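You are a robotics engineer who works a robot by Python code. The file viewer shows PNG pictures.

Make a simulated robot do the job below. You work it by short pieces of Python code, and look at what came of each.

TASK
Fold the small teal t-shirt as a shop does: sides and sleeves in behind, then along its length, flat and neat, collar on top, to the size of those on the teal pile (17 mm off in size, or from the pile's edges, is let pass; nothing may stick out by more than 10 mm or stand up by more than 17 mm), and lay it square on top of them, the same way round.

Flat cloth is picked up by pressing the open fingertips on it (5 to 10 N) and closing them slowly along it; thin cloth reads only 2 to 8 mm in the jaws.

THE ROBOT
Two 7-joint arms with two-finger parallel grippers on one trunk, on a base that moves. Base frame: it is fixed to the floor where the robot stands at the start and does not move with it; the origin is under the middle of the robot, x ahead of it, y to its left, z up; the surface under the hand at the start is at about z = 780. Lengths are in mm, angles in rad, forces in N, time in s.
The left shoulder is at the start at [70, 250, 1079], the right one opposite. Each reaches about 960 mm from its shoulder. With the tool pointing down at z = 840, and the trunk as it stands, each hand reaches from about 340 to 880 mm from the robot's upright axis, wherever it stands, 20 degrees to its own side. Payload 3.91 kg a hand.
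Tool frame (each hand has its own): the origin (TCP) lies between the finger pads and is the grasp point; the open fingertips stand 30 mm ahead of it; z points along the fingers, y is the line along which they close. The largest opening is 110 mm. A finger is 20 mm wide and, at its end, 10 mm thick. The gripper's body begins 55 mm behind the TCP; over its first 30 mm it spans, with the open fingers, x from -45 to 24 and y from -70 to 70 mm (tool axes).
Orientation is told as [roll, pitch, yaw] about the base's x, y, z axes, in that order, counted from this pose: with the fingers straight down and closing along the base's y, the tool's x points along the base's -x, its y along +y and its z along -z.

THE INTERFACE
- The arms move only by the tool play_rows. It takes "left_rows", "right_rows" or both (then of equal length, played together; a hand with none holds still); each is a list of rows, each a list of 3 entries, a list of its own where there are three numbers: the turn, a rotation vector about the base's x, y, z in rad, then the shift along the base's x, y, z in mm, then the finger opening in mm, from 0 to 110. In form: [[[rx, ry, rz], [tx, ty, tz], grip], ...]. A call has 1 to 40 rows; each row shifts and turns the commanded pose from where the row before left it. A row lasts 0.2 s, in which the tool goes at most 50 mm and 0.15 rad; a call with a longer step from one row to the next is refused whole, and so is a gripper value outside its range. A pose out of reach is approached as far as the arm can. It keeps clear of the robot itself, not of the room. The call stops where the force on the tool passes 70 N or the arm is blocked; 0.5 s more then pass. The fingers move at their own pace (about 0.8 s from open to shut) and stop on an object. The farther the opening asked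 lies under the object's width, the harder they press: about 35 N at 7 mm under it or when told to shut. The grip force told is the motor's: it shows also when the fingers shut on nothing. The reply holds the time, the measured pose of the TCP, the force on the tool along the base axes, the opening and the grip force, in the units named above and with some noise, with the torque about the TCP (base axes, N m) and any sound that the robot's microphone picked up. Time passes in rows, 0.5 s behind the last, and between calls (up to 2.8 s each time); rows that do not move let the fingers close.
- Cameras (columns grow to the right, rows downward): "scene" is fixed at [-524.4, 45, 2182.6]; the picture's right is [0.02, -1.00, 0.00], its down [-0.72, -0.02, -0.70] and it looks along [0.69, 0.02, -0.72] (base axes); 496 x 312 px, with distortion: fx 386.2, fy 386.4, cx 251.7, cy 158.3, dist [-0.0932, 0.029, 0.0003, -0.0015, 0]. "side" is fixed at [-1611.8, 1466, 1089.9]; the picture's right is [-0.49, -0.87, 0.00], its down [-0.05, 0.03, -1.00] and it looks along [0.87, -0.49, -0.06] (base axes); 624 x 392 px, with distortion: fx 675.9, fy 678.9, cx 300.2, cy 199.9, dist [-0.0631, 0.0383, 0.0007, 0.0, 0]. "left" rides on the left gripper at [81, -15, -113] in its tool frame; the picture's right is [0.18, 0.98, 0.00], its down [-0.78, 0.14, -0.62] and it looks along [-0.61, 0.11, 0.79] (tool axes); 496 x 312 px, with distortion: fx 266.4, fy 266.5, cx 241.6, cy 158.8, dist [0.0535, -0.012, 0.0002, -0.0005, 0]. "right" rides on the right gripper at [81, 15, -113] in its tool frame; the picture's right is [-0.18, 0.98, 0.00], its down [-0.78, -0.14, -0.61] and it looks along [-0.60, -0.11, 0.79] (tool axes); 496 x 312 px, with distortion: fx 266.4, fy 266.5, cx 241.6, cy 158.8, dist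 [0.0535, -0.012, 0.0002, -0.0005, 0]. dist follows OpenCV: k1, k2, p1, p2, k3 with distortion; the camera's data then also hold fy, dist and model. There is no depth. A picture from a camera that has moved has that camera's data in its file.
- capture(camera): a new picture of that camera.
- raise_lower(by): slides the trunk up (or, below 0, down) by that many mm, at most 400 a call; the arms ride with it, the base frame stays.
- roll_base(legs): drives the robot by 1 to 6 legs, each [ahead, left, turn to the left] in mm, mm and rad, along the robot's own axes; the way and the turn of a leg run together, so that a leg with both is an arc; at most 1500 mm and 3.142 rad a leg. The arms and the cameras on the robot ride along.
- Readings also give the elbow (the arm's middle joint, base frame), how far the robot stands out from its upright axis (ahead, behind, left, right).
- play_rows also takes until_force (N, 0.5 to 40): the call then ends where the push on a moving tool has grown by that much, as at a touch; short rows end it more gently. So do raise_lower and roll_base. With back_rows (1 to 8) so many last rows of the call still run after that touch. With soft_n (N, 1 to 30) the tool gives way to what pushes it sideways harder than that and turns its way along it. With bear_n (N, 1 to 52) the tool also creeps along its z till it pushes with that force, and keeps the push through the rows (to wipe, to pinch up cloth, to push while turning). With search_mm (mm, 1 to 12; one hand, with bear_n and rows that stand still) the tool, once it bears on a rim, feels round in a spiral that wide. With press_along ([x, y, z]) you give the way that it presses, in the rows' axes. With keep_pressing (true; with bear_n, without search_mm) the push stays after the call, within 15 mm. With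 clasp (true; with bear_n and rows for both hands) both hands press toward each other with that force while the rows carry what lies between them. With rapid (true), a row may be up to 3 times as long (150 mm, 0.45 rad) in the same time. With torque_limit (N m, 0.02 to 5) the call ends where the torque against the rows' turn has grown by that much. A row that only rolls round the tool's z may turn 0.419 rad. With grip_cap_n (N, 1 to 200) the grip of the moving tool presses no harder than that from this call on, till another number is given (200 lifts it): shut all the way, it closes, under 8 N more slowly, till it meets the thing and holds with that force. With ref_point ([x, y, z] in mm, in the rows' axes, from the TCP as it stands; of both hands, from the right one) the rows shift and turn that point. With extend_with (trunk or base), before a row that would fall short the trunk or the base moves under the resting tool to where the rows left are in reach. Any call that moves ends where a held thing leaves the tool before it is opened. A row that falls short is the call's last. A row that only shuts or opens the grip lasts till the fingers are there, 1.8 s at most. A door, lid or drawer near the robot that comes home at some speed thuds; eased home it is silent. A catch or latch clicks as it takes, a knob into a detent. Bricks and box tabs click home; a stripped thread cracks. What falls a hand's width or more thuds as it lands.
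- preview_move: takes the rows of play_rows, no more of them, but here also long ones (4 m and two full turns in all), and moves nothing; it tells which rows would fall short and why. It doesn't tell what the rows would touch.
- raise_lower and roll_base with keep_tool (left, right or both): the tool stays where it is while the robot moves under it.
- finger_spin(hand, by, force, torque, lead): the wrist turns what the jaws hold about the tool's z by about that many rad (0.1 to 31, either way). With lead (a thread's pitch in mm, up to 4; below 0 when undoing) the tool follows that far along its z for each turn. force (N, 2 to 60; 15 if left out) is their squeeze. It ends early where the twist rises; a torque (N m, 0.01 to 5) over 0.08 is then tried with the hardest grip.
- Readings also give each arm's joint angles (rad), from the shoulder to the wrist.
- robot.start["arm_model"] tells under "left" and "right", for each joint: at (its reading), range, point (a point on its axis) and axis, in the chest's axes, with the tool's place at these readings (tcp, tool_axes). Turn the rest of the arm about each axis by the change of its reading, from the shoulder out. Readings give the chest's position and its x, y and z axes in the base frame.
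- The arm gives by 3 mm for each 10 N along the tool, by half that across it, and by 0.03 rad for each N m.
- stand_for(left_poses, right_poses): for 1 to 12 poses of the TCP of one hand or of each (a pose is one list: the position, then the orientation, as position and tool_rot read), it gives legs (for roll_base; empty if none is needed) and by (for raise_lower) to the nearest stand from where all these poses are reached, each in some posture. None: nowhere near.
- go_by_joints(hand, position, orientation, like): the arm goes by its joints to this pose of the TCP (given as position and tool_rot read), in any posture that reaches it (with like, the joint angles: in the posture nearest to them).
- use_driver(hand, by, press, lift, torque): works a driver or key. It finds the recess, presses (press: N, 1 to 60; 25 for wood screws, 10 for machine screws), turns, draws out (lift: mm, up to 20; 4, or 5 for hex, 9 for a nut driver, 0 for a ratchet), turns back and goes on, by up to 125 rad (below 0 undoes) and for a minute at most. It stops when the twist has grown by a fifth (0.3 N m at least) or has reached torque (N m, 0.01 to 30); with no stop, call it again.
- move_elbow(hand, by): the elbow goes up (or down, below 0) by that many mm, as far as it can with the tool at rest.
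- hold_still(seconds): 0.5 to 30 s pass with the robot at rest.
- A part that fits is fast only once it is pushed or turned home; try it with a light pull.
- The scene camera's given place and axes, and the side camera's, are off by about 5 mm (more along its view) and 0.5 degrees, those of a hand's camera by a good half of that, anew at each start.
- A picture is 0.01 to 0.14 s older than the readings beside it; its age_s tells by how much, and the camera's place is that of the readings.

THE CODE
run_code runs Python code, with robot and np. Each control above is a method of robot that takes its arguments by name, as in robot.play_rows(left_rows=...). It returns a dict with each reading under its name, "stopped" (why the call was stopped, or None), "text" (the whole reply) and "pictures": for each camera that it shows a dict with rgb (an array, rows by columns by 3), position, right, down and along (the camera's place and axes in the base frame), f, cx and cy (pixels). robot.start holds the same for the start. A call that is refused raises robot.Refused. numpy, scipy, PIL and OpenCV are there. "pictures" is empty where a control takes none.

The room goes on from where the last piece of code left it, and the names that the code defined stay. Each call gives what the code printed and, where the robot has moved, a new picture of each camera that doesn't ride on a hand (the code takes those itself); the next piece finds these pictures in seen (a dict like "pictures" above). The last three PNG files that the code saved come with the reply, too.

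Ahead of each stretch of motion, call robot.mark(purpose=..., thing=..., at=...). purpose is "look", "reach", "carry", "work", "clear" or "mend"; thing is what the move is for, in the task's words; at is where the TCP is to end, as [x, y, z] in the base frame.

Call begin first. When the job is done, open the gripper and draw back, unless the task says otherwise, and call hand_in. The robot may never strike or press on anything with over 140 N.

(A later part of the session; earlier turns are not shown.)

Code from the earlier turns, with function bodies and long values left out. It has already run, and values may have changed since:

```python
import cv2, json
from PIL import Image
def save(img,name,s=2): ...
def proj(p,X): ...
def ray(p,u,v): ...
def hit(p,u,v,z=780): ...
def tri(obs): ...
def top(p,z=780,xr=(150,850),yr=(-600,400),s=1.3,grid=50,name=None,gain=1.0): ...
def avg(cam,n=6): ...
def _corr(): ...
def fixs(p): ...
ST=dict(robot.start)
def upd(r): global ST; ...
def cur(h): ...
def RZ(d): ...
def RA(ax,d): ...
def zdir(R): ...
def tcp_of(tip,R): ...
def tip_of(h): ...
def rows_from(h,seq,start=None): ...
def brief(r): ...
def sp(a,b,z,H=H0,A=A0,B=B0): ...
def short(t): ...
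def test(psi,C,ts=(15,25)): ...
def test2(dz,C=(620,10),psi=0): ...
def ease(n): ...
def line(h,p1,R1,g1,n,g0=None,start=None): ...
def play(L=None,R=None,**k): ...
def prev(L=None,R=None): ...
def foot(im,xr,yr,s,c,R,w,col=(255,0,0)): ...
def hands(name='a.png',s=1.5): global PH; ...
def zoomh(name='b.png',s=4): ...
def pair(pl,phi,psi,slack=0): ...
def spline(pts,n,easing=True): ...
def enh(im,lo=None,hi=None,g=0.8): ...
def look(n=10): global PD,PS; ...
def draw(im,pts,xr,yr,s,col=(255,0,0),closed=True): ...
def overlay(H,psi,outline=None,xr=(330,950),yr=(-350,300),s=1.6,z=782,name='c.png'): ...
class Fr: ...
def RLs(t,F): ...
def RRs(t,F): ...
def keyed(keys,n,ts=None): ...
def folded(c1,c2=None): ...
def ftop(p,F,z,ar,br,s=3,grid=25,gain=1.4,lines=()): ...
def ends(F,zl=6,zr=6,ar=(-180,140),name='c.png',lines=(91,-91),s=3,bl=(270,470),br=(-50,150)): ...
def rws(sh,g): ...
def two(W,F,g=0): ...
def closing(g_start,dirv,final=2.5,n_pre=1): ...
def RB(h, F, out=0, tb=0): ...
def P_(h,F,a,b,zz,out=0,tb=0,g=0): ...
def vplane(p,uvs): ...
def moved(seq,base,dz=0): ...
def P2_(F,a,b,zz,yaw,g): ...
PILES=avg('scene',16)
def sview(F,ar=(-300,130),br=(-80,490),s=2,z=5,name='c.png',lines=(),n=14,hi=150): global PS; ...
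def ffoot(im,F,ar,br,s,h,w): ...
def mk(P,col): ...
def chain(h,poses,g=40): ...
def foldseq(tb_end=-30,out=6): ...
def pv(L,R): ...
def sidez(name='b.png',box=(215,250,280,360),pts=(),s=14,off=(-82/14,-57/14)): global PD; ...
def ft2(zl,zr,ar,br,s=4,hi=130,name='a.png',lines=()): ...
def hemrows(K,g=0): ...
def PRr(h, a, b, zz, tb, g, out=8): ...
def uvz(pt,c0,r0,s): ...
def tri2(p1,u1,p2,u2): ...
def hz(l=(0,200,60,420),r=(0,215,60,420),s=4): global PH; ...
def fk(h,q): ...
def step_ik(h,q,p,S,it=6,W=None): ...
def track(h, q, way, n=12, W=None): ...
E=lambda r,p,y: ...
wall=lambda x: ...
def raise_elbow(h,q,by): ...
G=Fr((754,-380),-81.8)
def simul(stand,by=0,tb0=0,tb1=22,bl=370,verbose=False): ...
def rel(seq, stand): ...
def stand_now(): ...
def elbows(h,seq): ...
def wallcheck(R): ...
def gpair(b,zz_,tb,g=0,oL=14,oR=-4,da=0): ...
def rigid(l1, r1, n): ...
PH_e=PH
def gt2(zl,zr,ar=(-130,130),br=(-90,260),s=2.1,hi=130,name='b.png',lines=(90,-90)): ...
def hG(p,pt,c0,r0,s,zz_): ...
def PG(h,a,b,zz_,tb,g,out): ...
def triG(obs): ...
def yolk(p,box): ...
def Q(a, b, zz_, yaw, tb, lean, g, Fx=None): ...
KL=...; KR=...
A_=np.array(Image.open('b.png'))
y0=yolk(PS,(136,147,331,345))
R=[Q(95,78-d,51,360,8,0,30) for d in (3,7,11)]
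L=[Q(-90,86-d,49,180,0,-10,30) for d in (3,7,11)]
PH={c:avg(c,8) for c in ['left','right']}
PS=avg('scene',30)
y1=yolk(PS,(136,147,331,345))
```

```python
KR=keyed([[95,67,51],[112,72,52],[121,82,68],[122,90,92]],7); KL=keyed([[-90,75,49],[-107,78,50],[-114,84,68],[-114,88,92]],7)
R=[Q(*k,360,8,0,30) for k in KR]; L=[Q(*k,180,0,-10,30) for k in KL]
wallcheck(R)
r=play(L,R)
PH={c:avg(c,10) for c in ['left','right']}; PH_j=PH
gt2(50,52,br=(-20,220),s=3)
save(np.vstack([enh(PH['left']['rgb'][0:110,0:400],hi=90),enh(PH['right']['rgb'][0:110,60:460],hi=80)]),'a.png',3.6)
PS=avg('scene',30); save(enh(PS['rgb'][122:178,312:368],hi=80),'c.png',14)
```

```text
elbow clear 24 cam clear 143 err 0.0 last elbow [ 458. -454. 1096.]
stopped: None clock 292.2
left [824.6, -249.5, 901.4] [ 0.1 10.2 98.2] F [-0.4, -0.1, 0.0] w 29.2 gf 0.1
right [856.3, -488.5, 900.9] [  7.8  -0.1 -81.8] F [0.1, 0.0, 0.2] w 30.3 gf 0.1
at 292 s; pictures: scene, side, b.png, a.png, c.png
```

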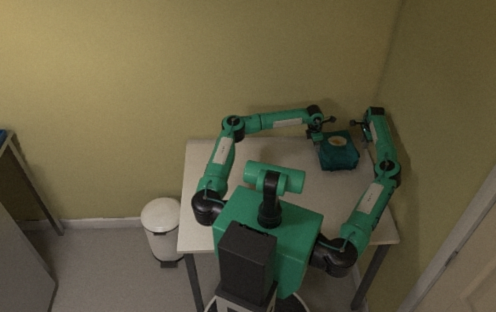

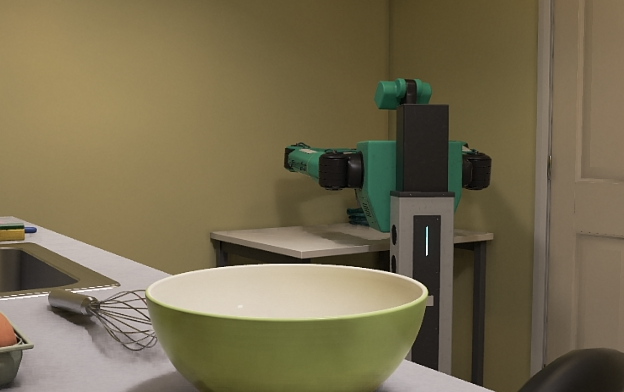

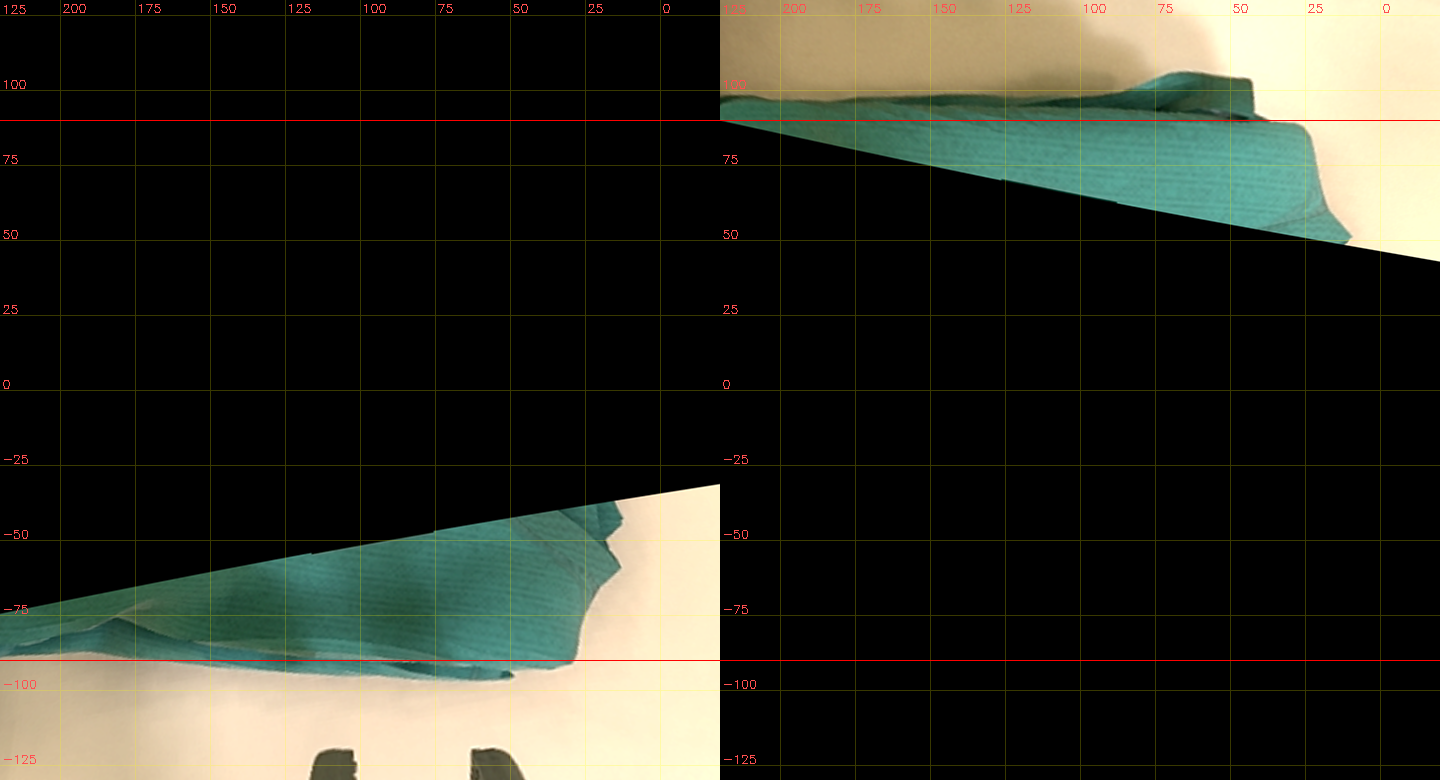

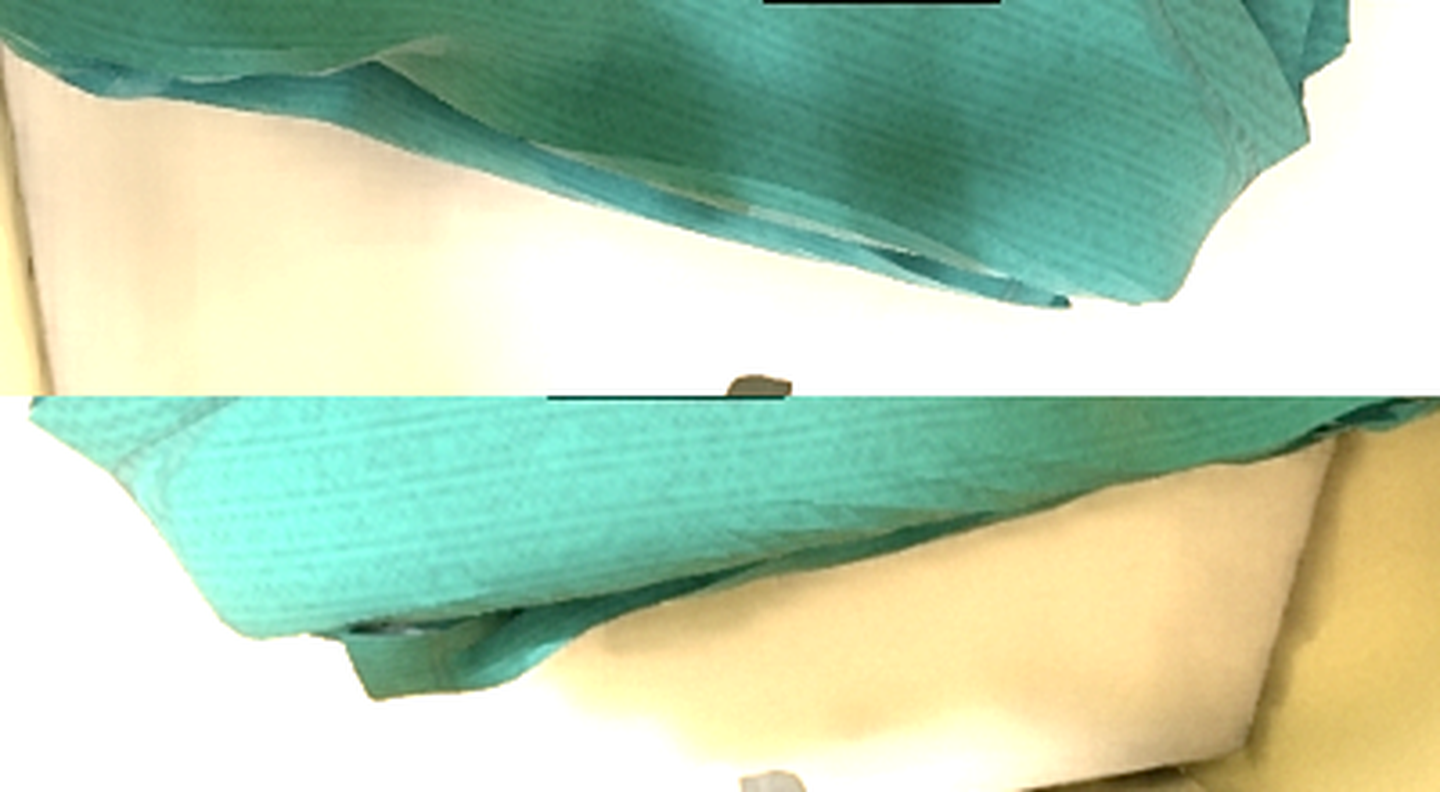

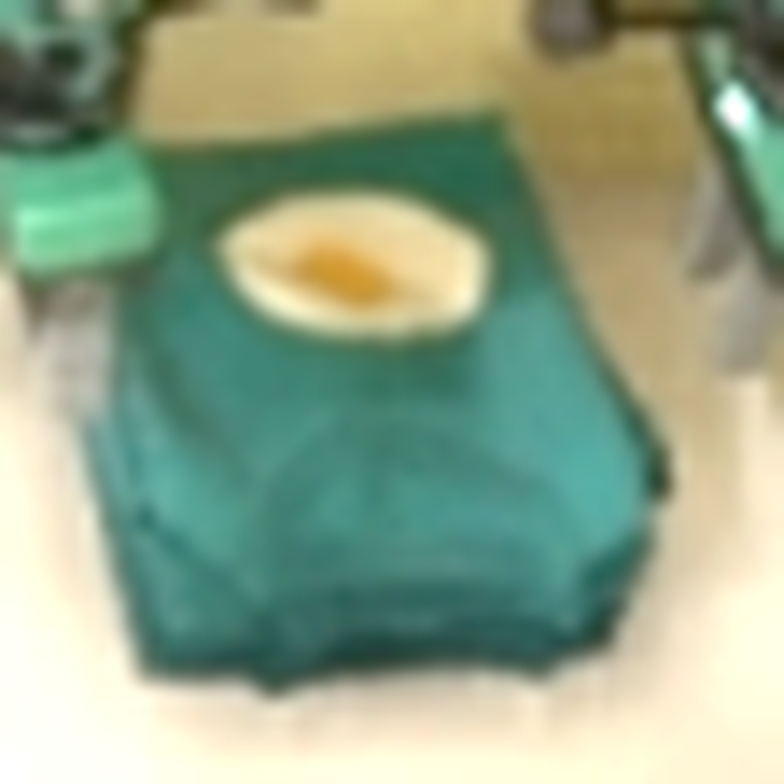

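```python
robot.mark(purpose='work',thing='folded small teal t-shirt (flatten and square it on the pile)',at=Q(-58,114,50,180,0,-24,64)[0].round().tolist())
KL=keyed([[-114,88,92,180,0,-10,30],[-90,108,106,180,0,-20,50],[-62,124,98,180,0,-24,64],[-58,125,70,180,0,-24,64]],9,[0,.35,.7,1])
KR=keyed([[122,90,92,360,8,0,30],[92,104,102,360,11,5,20],[64,117,92,360,13,8,12],[62,118,68,360,13,8,12]],9,[0,.35,.7,1])
L=[Q(*k) for k in KL]; R=[Q(*k) for k in KR]
wallcheck(R)
if prev(L,R):
    r=play(L,R)
    r=upd(robot.play_rows(left_rows=[rws([0,0,0],64)]*9,right_rows=[rws([0,0,0],12)]*9,bear_n=4,press_along=[0,0,-1])); brief(r)
    print(G.ab(tip_of('left')),G.ab(tip_of('right')),ST['right_elbow'])
    hands('a.png')
    sidez('b.png',box=(195,240,335,385),s=14); A_=np.array(Image.open('b.png'))
    PS=avg('scene',30); PS_k=PS; save(enh(PS['rgb'][122:178,312:368],hi=80),'c.png',14)
```

```text
elbow clear 56 cam clear 146 err 0.0 last elbow [ 461. -452. 1076.]
every row is in reach
stopped: None clock 294.7
left [867.4, -292.8, 877.4] [-0.4 24.2 97.9] F [0.2, -0.3, -0.4] w 64.4 gf 0.0
right [872.8, -429.7, 877.2] [ 13.1   8.1 -80.1] F [0.1, -0.1, 0.3] w 11.5 gf 0.0
stopped: None clock 297.2
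left [867.1, -292.1, 864.4] [-0.4 24.2 97.9] F [-0.2, 0.1, 1.5] w 64.4 gf 0.1
right [872.7, -430.3, 866.7] [ 13.1   8.1 -80.1] F [0.3, 0.1, 1.1] w 11.5 gf 0.0
[-58.6 124.6  57. ] [ 62.4 117.   57.8] [460.0, -460.1, 1073.0]
at 298 s; pictures: scene, side, a.png, b.png, c.png
```

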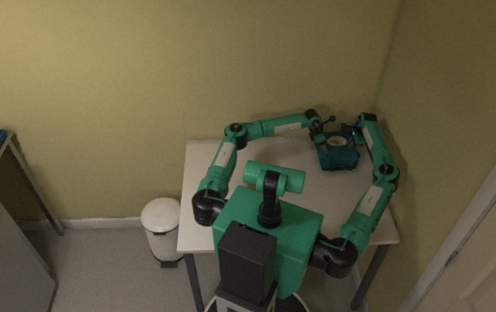

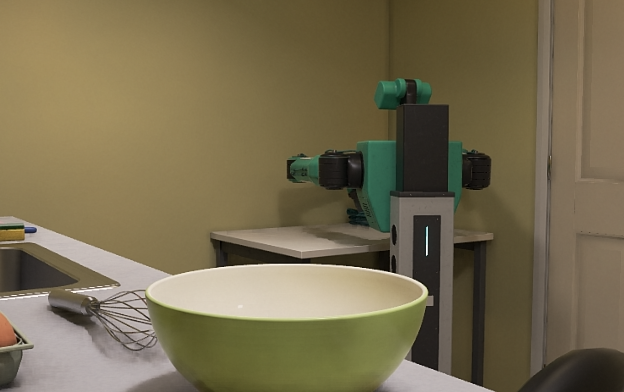

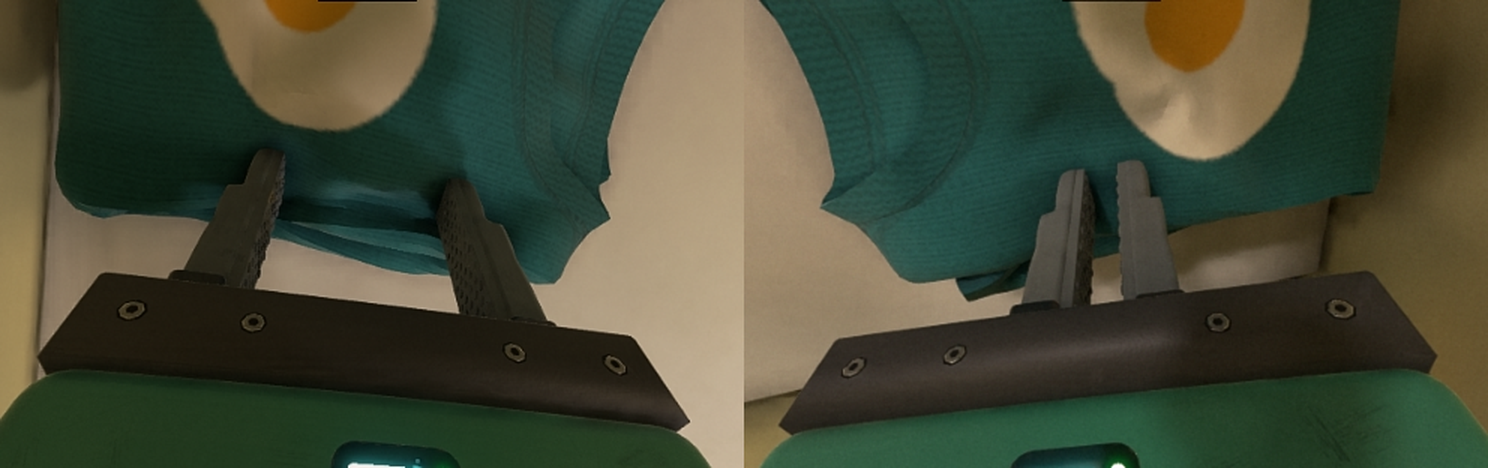

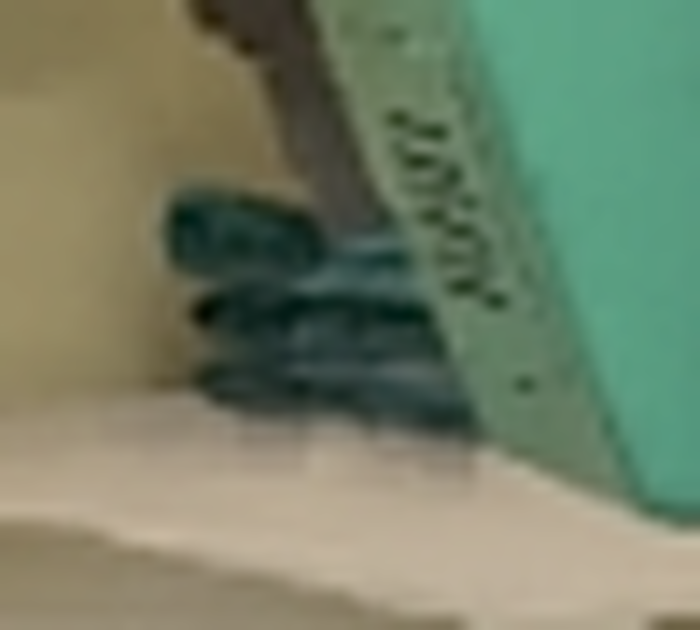

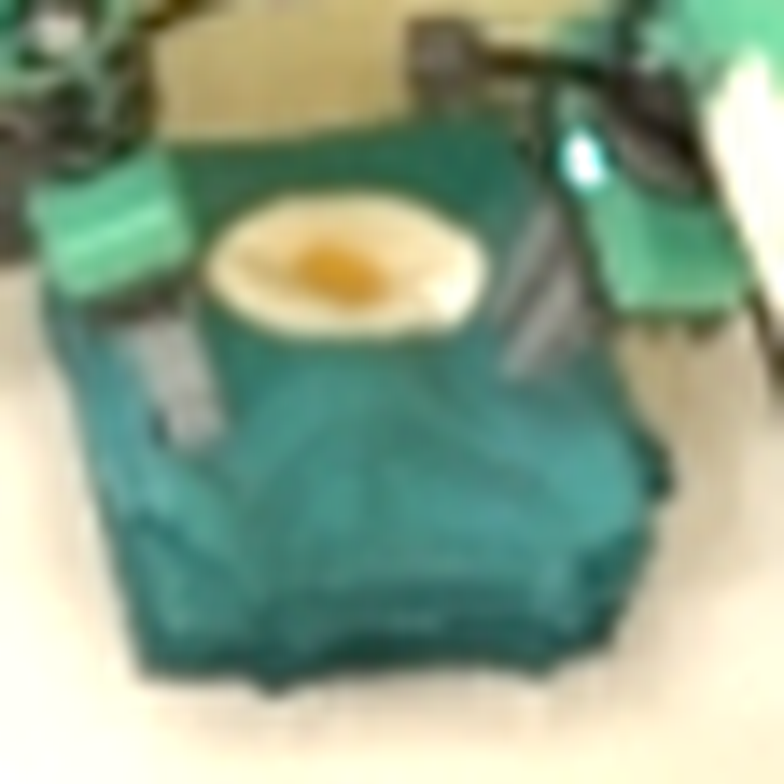

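```python
sh=[0]*8+[-2,-3,-3,-3]+[0]
r=upd(robot.play_rows(left_rows=[rws(G.B*d,64) for d in sh],right_rows=[rws(G.B*d,12) for d in sh],bear_n=4.5,press_along=[0,0,-1])); brief(r)
print(G.ab(tip_of('left')),G.ab(tip_of('right')),ST['right_elbow'])
hands('a.png')
sidez('b.png',box=(195,240,335,385),s=14); Image.fromarray(np.hstack([A_,np.array(Image.open('b.png'))])).save('b.png')
PS=avg('scene',30); save(np.hstack([enh(PS_k['rgb'][122:178,312:368],hi=80),enh(PS['rgb'][122:178,312:368],hi=80)]),'c.png',13)
print(G.ab(hit(fixs(PS),*yolk(PS_k,(136,147,331,345)),839)),G.ab(hit(fixs(PS),*yolk(PS,(136,147,331,345)),839)))
```

```text
stopped: None clock 300.5
left [857.3, -293.1, 861.0] [-0.5 24.3 97.9] F [2.7, 0.8, 3.9] w 64.4 gf 0.0
right [862.3, -431.2, 861.8] [ 13.3   8.1 -80. ] F [2.2, 0.6, 3.9] w 11.1 gf 0.1
[-58.9 114.8  53.7] [ 61.8 106.7  52.9] [450.3, -474.1, 1073.0]
[ 12.9 157.2  59. ] [  9.9 151.4  59. ]
at 304 s; pictures: scene, side, a.png, b.png, c.png
```

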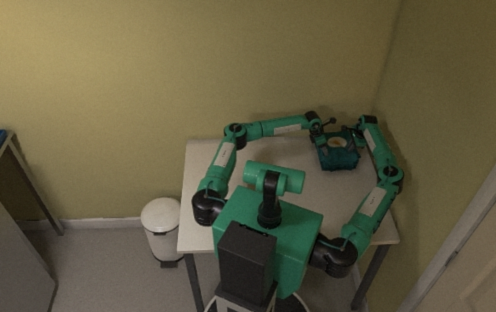

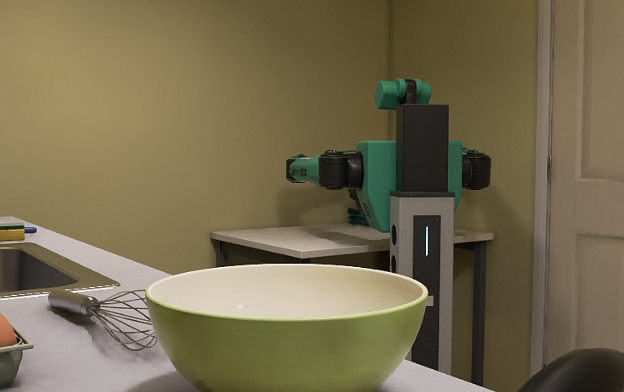

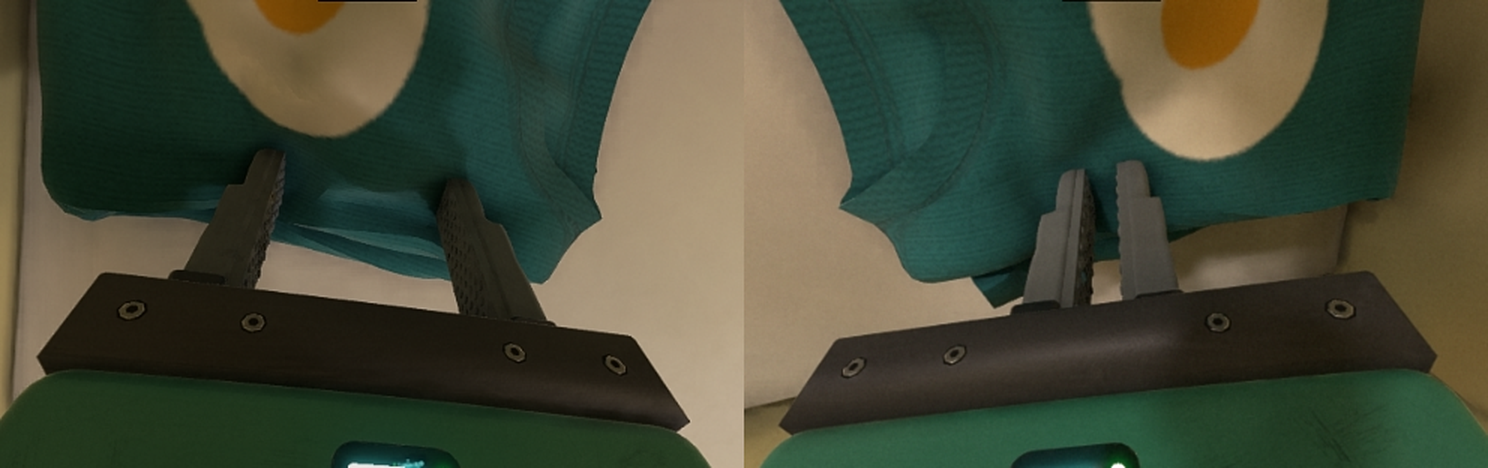

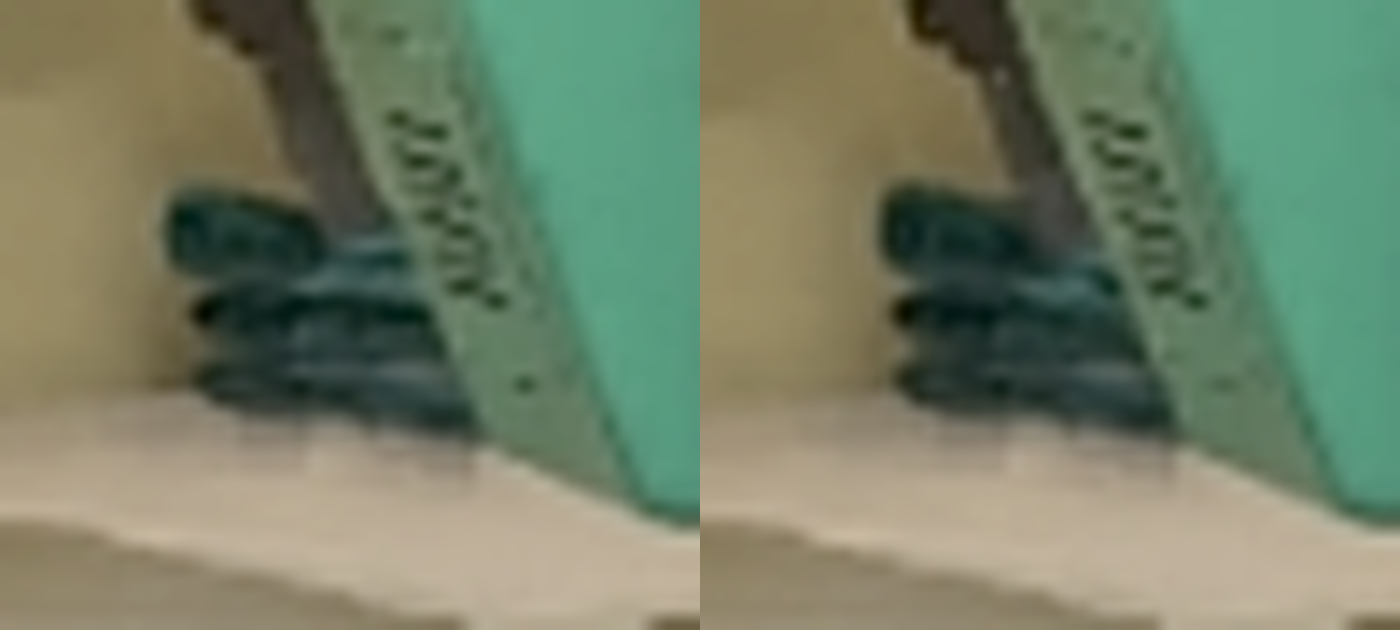

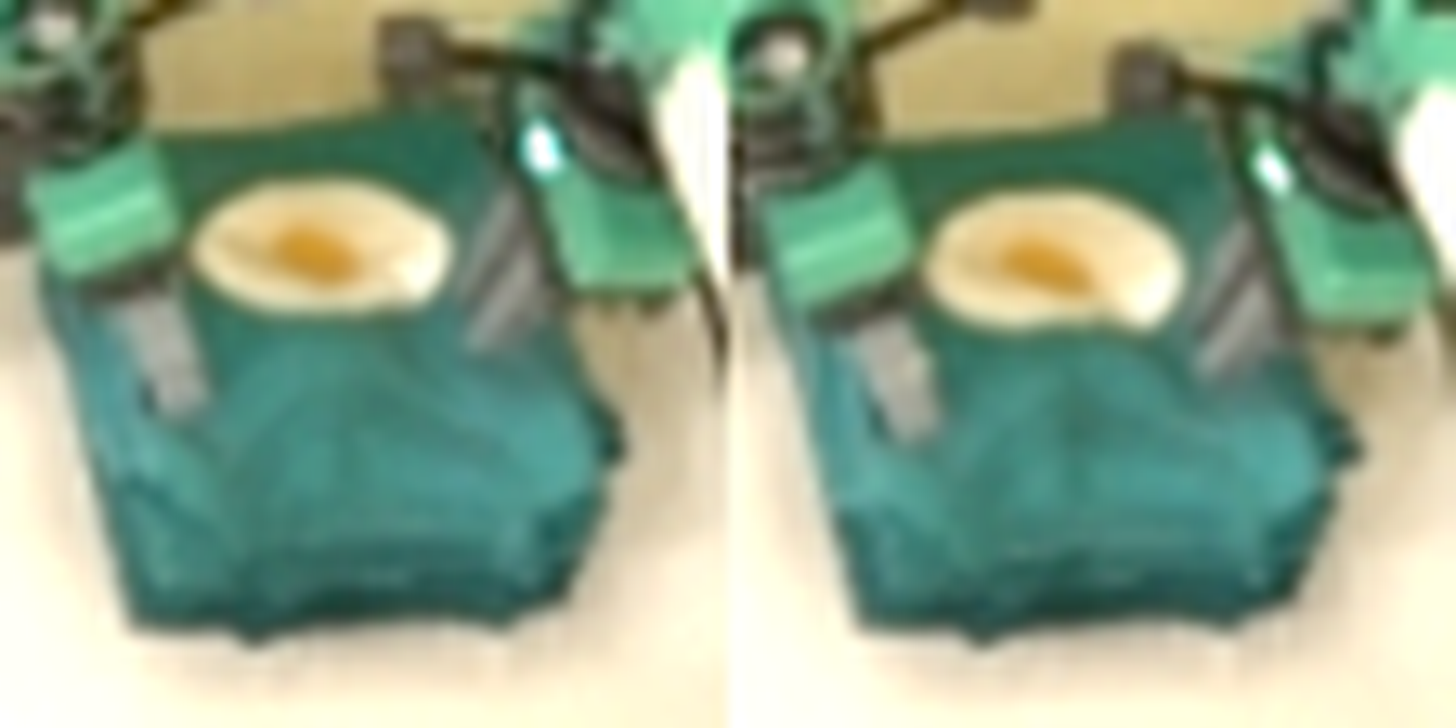

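```python
tl=G.ab(tip_of('left')); tr=G.ab(tip_of('right'))
KL=keyed([[*tl,180,0,-24,64],[-60,115,85,180,0,-24,64],[-66,118,125,180,0,-24,60]],7)
KR=keyed([[*tr,360,13,8,12],[64,106,85,360,12,8,12],[85,104,125,360,8,6,14]],7)
L=[Q(*k) for k in KL]; R=[Q(*k) for k in KR]
wallcheck(R)
if prev(L,R):
    r=play(L,R)
    PH={c:avg(c,10) for c in ['left','right']}; PH_l=PH
    gt2(55,55,br=(-20,260),s=2.7)
    save(np.vstack([enh(PH['left']['rgb'][0:170,40:440],hi=90),enh(PH['right']['rgb'][0:130,60:460],hi=80)]),'a.png',3.5)
    sidez('c.png',box=(195,240,335,385),s=14)
    print(G.ab(PH['left']['position']),G.ab(PH['right']['position']))
```

```text
elbow clear 43 cam clear 165 err 0.0 last elbow [ 471. -430. 1102.]
every row is in reach
stopped: None clock 305.8
left [858.6, -287.3, 930.4] [ 0.1 23.6 98.1] F [0.2, -0.5, -0.7] w 61.4 gf 0.0
right [865.3, -453.6, 932.1] [  8.1   6.  -81.1] F [0.1, 0.2, 0.1] w 14.4 gf 0.2
[-48.5 131.2 285.4] [ 21.1  97.5 273.6]
at 306 s; pictures: scene, side, b.png, a.png, c.png
```

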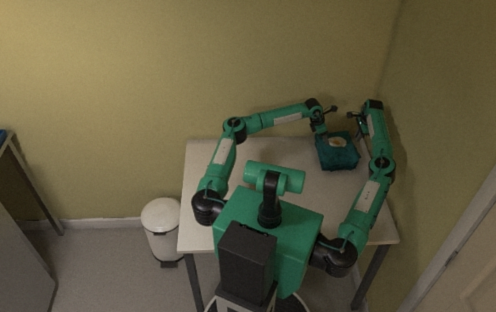

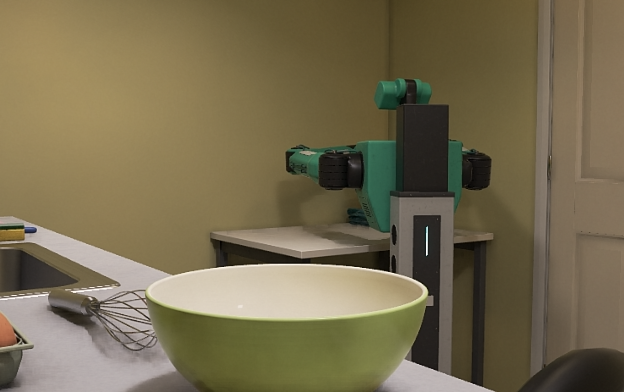

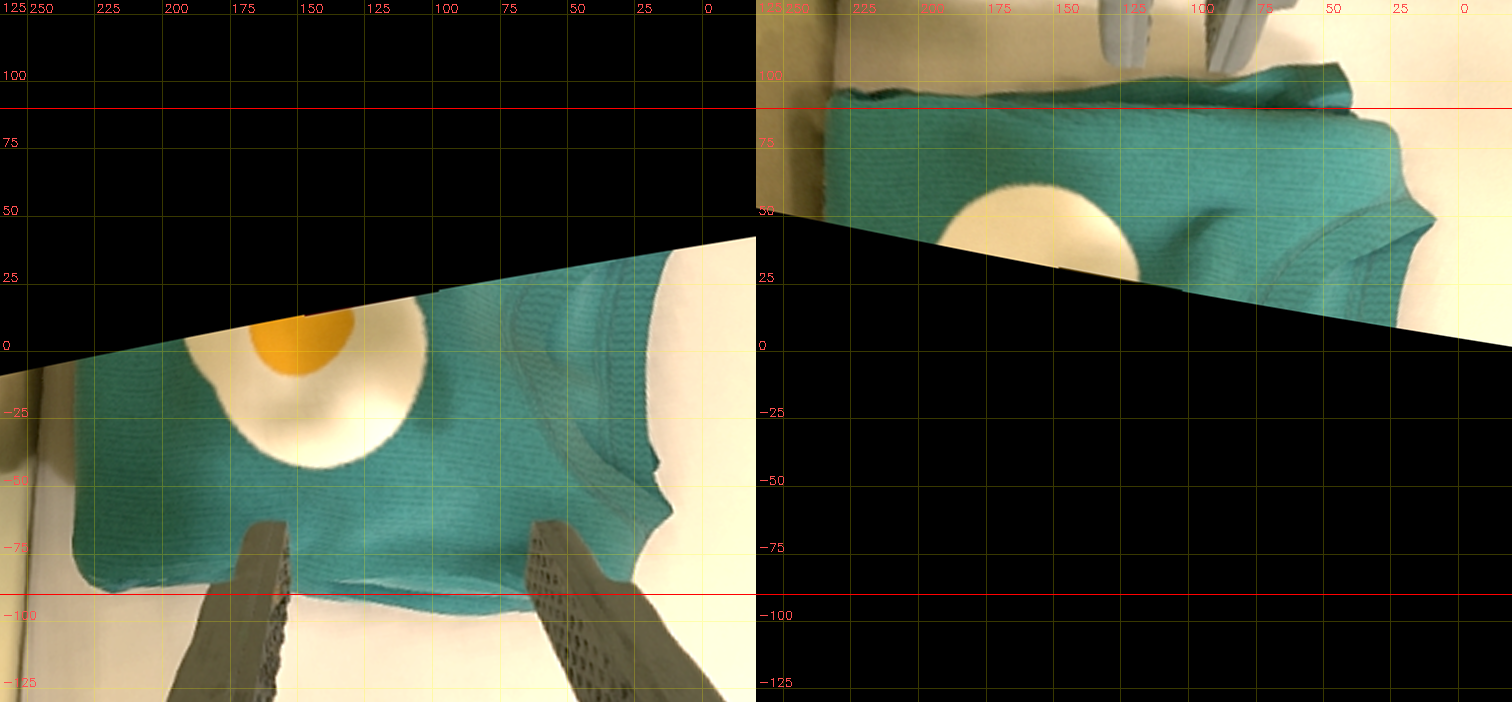

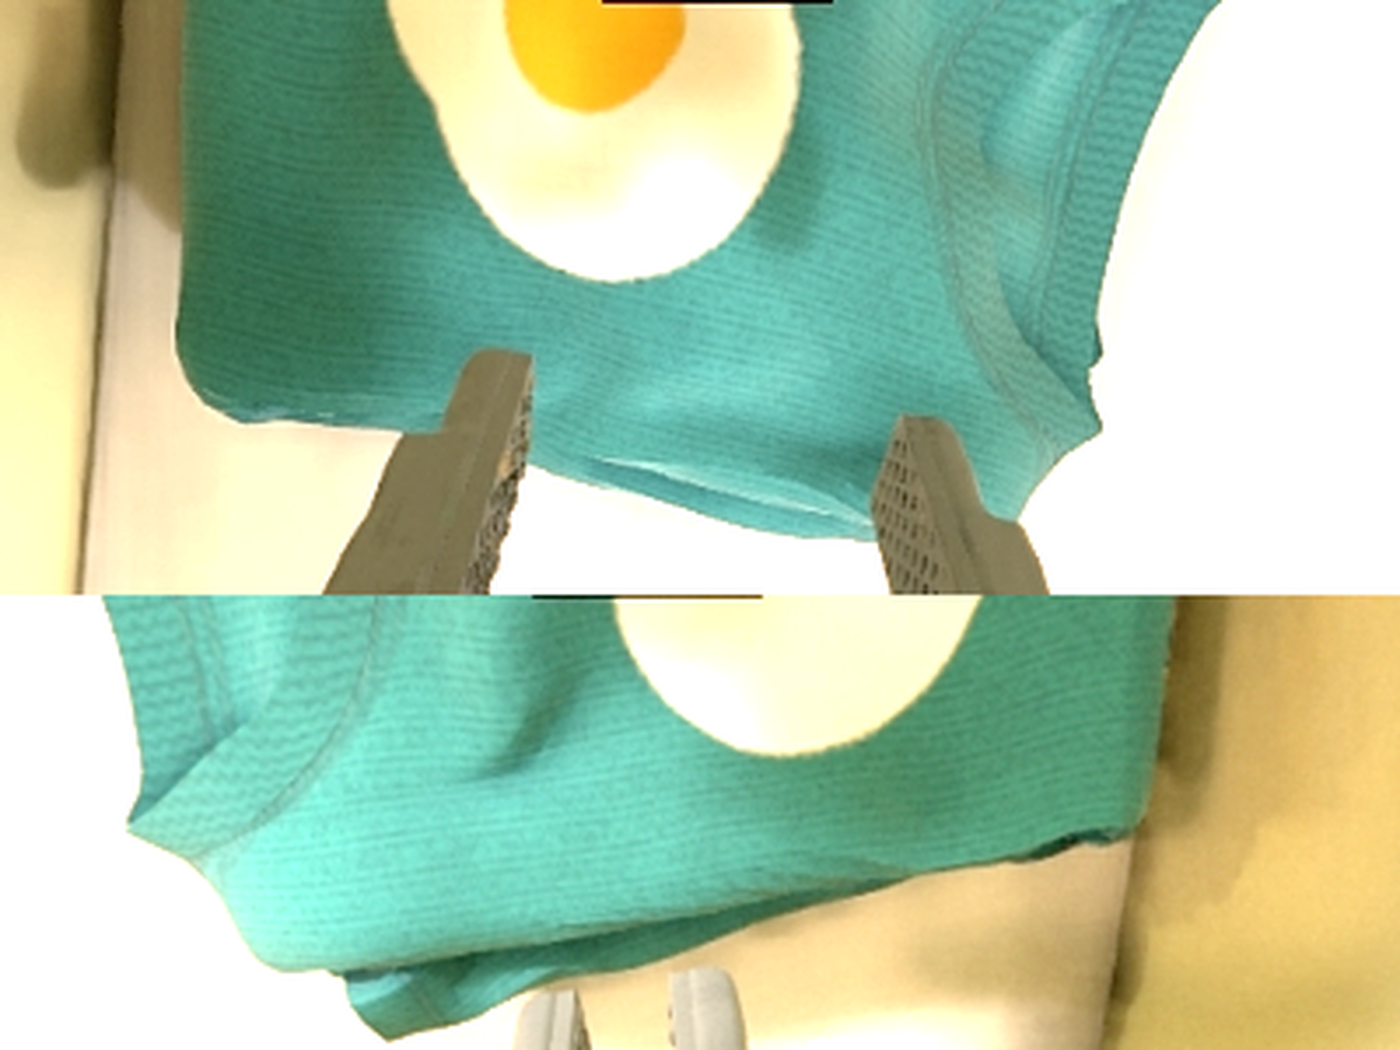

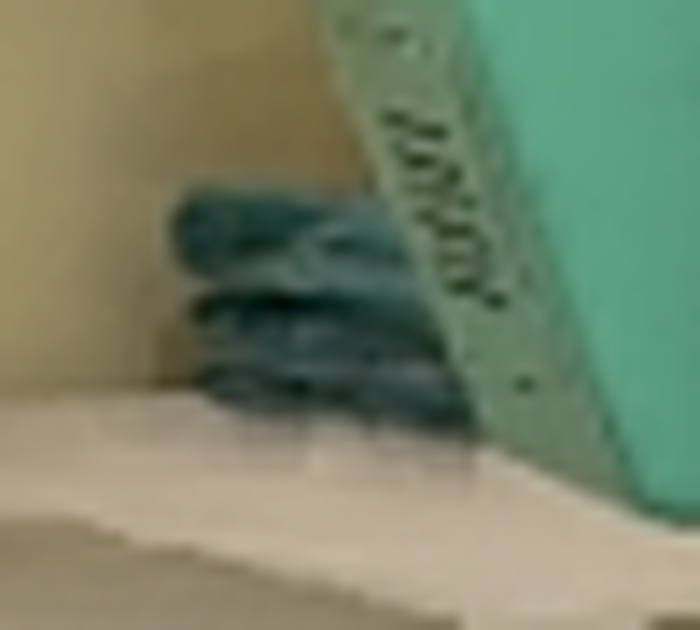

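```python
PS=avg('scene',40); PS_l=PS
def eggmask(p,box):
    r0,r1,c0,c1=box; im=cv2.resize(p['rgb'][r0:r1,c0:c1].astype(np.float32),None,fx=8,fy=8,interpolation=cv2.INTER_CUBIC)
    d=im[...,0]-im[...,1]; thr=(np.percentile(d,5)+np.percentile(d,80))/2
    m=(d>thr).astype(np.uint8); n,lab,st,_=cv2.connectedComponentsWithStats(m)
    k=lab[lab.shape[0]//2,lab.shape[1]//2]; c=max(cv2.findContours((lab==k).astype(np.uint8),cv2.RETR_EXTERNAL,cv2.CHAIN_APPROX_NONE)[0],key=len)[:,0]
    return np.c_[c0+(c[:,0]+.5)/8-.5,r0+(c[:,1]+.5)/8-.5]
es=eggmask(PS,(133,150,324,351))
import matplotlib; 
```

```text
Traceback (most recent call last):
  File "code124", line 10, in <module>
    import matplotlib;
    ^^^^^^^^^^^^^^^^^
ModuleNotFoundError: No module named 'matplotlib'
at 306 s; pictures: none, as the robot has not moved
```

```python
def eggh(p):
    im=p['rgb'].astype(np.float32); d=cv2.GaussianBlur(im[...,0]/(im[...,1]+1),(0,0),0.7)
    return d
def outline_heights(ph,seed,psc,box):
    d=eggh(ph); m=(d>0.85).astype(np.uint8); n,lab=cv2.connectedComponents(m); k=lab[seed[1],seed[0]]
    c=max(cv2.findContours((lab==k).astype(np.uint8),cv2.RETR_EXTERNAL,cv2.CHAIN_APPROX_NONE)[0],key=len)[:,0]
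    es=eggmask(psc,box); out=[]
    for u,v in c[::max(1,len(c)//22)]:
        if v<3: continue
        zs=np.arange(15,100,1.); X=np.array([hit(ph,u,v,780+zz_) for zz_ in zs]); uv=proj(fixs(psc),X)
        sd=np.array([cv2.pointPolygonTest(es.astype(np.float32),(float(a),float(b)),True) for a,b in uv])
        i=np.where(sd[:-1]*sd[1:]<=0)[0]
        out.append([tuple(G.ab(X[j]).round().astype(int).tolist()) for j in i])
    return out
print('pile',outline_heights(PH_e['right'],(98,120),PILES,(136,154,321,349)))
print('left',outline_heights(PH_l['left'],(215,55),PS,(133,150,324,351)))
print('right',outline_heights(PH_l['right'],(290,20),PS,(133,150,324,351)))
```

```text
pile [[(58, 164, 42)], [(56, 178, 39)], [(47, 196, 32)], [(37, 205, 31)], [(23, 214, 23), (23, 213, 24), (24, 212, 25)], [], [], [], [], [], [(-28, 163, 59), (-16, 149, 84), (-15, 148, 86), (-15, 147, 87)], [(-42, 163, 43)], [(-47, 155, 38)], [(-47, 143, 34)], [(-40, 130, 29)], [(-28, 124, 26)], [(-16, 120, 24)], [(-4, 121, 20)], [(33, 97, 88)], [(38, 108, 77)], [(45, 120, 60)], [(51, 131, 50)], [(54, 141, 47)], [(57, 151, 45)], [(58, 162, 43)]]
left [[(-8, 183, 76), (-10, 180, 88)], [(-17, 175, 83), (-19, 172, 97)], [(-25, 172, 85)], [(-28, 176, 21)], [(-38, 163, 36)], [(-42, 149, 49)], [(-43, 137, 60)], [(-40, 126, 70)], [(-33, 117, 73)], [(-22, 109, 72)], [(-12, 105, 71)], [(-2, 104, 70)], [(8, 104, 68)]]
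right [[(32, 119, 49)], [(39, 122, 44)], [(48, 128, 39)], [(55, 135, 36)], [(61, 144, 33), (51, 132, 93)], [(66, 154, 22), (55, 140, 85)], [(58, 149, 77)], [(58, 158, 72)], [(59, 167, 65)], [(55, 175, 64)], [(50, 182, 63)], [(45, 187, 61)]]
at 306 s; pictures: none, as the robot has not moved
```

```python
tl=G.ab(tip_of('left')); tr=G.ab(tip_of('right'))
KL=keyed([[*tl,180,0,-24,60],[-30,113,100,180,0,-22,46],[-14,112,64,180,0,-22,40]],7)
KR=keyed([[*tr,360,8,6,14],[118,92,116,360,7,4,32],[122,85,95,360,7,3,40]],7)
L=[Q(*k) for k in KL]; R=[Q(*k) for k in KR]
wallcheck(R)
if prev(L,R):
    r=play(L,R)
    r=upd(robot.play_rows(left_rows=[rws([0,0,-4],40)]*6,until_force=10)); brief(r)
    print(G.ab(tip_of('left')))
    hands('a.png'); PS=avg('scene',20); save(enh(PS['rgb'][122:178,312:368],hi=80),'c.png',13)
```

```text
elbow clear 58 cam clear 135 err 0.0 last elbow [ 460. -452. 1091.]
every row is in reach
stopped: None clock 307.8
left [861.6, -338.4, 872.0] [ 0.3 22.  98.5] F [0.1, 0.1, -0.1] w 40.3 gf 0.0
right [851.5, -491.2, 905.3] [  6.8   2.8 -81.2] F [0.2, 0.1, 0.4] w 40.3 gf 0.0
stopped: stopped in row 6 (left hand): the force on the tool changed by as much as was asked; the commanded pose now lies on the row's line, as far along as the tool got clock 309.5
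left [861.6, -338.6, 862.9] [ 0.3 22.4 98.5] F [0.4, 0.6, 3.2] w 40.3 gf 0.1
right [851.3, -490.9, 905.7] [  6.9   2.8 -81.2] F [0.1, 0.2, 0.4] w 40.3 gf 0.0
[-14.2 112.3  55.2]
at 310 s; pictures: scene, side, a.png, c.png
```

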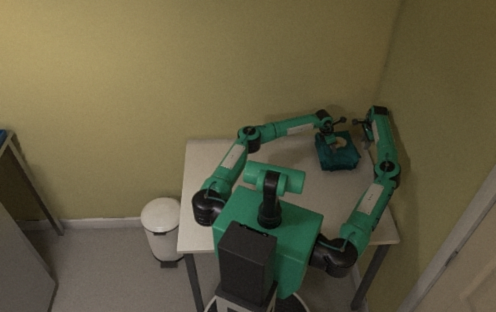

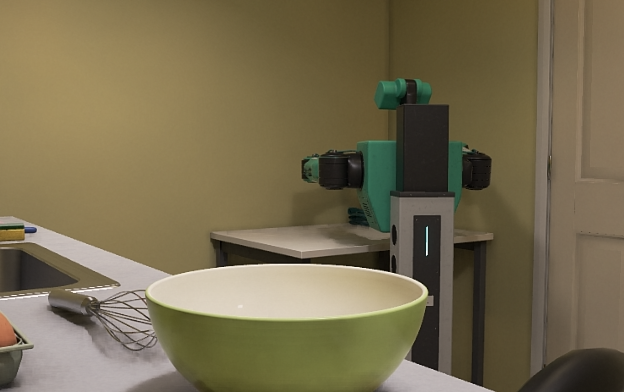

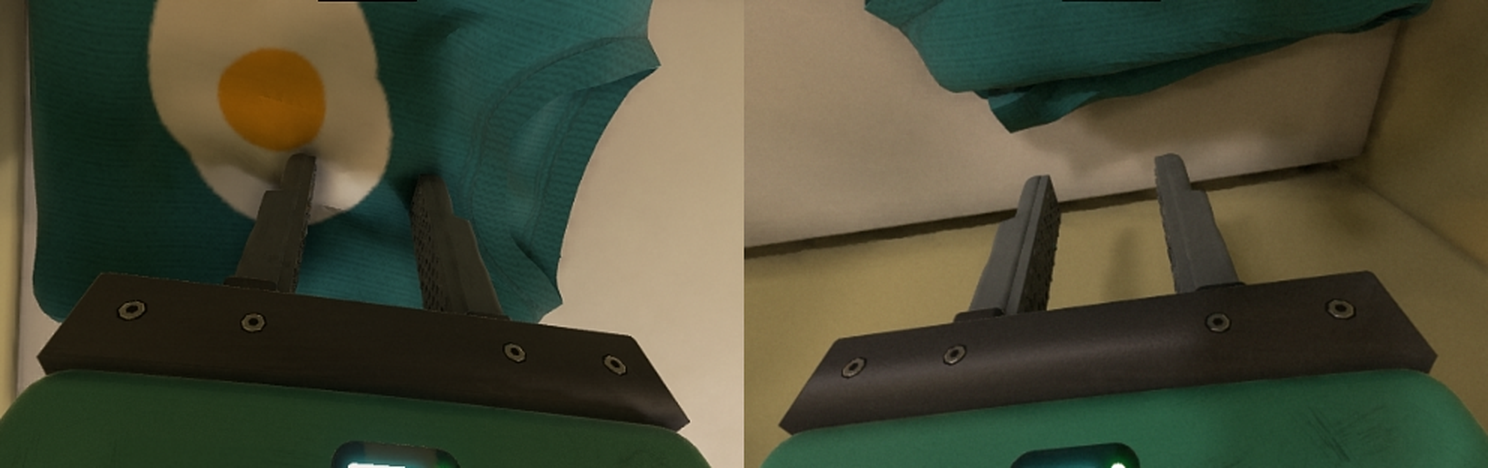

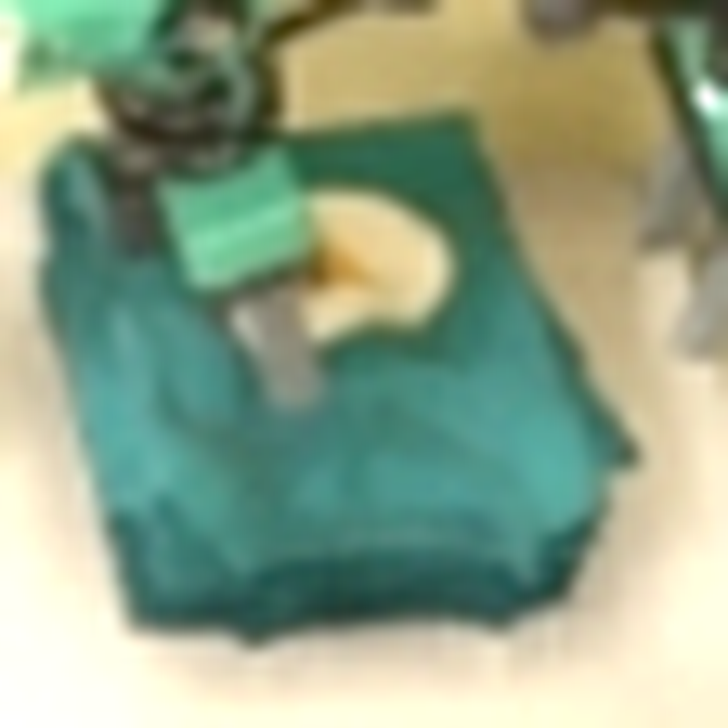

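```python
robot.mark(purpose='mend',thing='flared sides of the folded small teal t-shirt',at=Q(-79,89,51,180,0,-14,36)[0].round().tolist())
tl=G.ab(tip_of('left'))
KL=keyed([[*tl,180,0,-22,40],[-16,112,85,180,0,-22,40],[-24,112,118,180,0,-24,40]],5)
r=play([Q(*k) for k in KL]); S1=avg('left',12)
KL=keyed([[-24,112,118,180,0,-24,40],[-70,106,122,180,0,-24,38]],4)
r=play([Q(*k) for k in KL]); S2=avg('left',12)
print(G.ab(S1['position']),G.ab(S2['position']))
def hmap(P1,P2,ar=(-95,95),br=(0,240),zs=np.arange(40,95,1.),s=1.5,win=15):
    As=np.arange(ar[1],ar[0],-1/s);Bs=np.arange(br[1],br[0],-1/s); a,b=np.meshgrid(As,Bs,indexing='ij')
    def prep(p):
        g=np.log(p['rgb'].astype(np.float32).mean(-1)+4); return g-cv2.GaussianBlur(g,(0,0),3)
    g1,g2=prep(P1),prep(P2); sc=[]
    for zz_ in zs:
        X=G.H+a[...,None]*G.A+b[...,None]*G.B+np.array([0,0,zz_]); w=[]
        for p,g in ((P1,g1),(P2,g2)):
            uv=np.nan_to_num(proj(p,X),nan=-10).astype(np.float32); w.append(cv2.remap(g,uv[...,0],uv[...,1],cv2.INTER_CUBIC))
        bl=lambda x: cv2.GaussianBlur(x,(0,0),win*s/3)
        sc.append(bl(w[0]*w[1])/np.sqrt(bl(w[0]**2)*bl(w[1]**2)+1e-12))
    sc=np.array(sc); return As,Bs,zs[sc.argmax(0)],sc.max(0)
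def hprint(As,Bs,Z,C,thr=0.35,st=15):
    bs=np.arange(225,10,-st); print('     '+' '.join('%3d'%b for b in bs))
    for a in np.arange(75,-90,-st):
        i=np.argmin(abs(As-a)); print('%4d '%a+' '.join(('%3d'%Z[i,j] if C[i,j]>thr else '  .') for j in [np.argmin(abs(Bs-b)) for b in bs]))
hprint(*hmap(S1,S2))
save(np.hstack([enh(S1['rgb'][0:200],hi=110),enh(S2['rgb'][0:200],hi=110)]),'a.png',1.5)
```

```text
stopped: None clock 311.1
left [859.2, -328.9, 923.5] [-0.1 23.6 97.9] F [0.2, -0.1, -0.7] w 40.3 gf 0.2
right [851.6, -491.4, 905.3] [  6.8   2.8 -81.2] F [0.1, 0.1, 0.3] w 40.3 gf 0.0
stopped: None clock 312.3
left [847.6, -282.8, 929.0] [ 0.  24.  98.5] F [0.2, -0.4, -0.3] w 37.4 gf 0.1
right [851.6, -491.0, 905.5] [  6.8   2.8 -81.2] F [0.2, 0.1, 0.5] w 40.3 gf 0.0
[ -6.9 125.3 278.4] [-55.9 120.9 284.2]
     225 210 195 180 165 150 135 120 105  90  75  60  45  30  15
  75   .   .   .   .   .   .   .   .   .   .   .   .   .   .   .
  60   .   .   .   .   .   .   .   .   .   .   .   .   .   .   .
  45   .   .   .   .   .   .   .   .   .   .   .   .   .   .   .
  30   .   .   .   .   .   .   .   .   .   .   .   .   .  42  40
  15   .   .   .   .   .   .   .   .   .   .  55  53  47  42  40
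   0   .   .   .  62  64  65   .   .  54  45  67  57  45  42  40
 -15   .  57  59  66  66   .   .  67  69  68   .  60   .  43  40
 -30   .  59  62  66  65   .   .  64  67  62   .   .  54  44  40
 -45  60  62  64  66  66  65   .  67  69  65   .   .   .  49  41
 -60  64  82  68  69  68   .   .  66  66  64   .   .   .   .  44
 -75  67   .   .   .   .   .   .  63  64  64   .   .   .   .  43
at 312 s; pictures: scene, side, a.png
```

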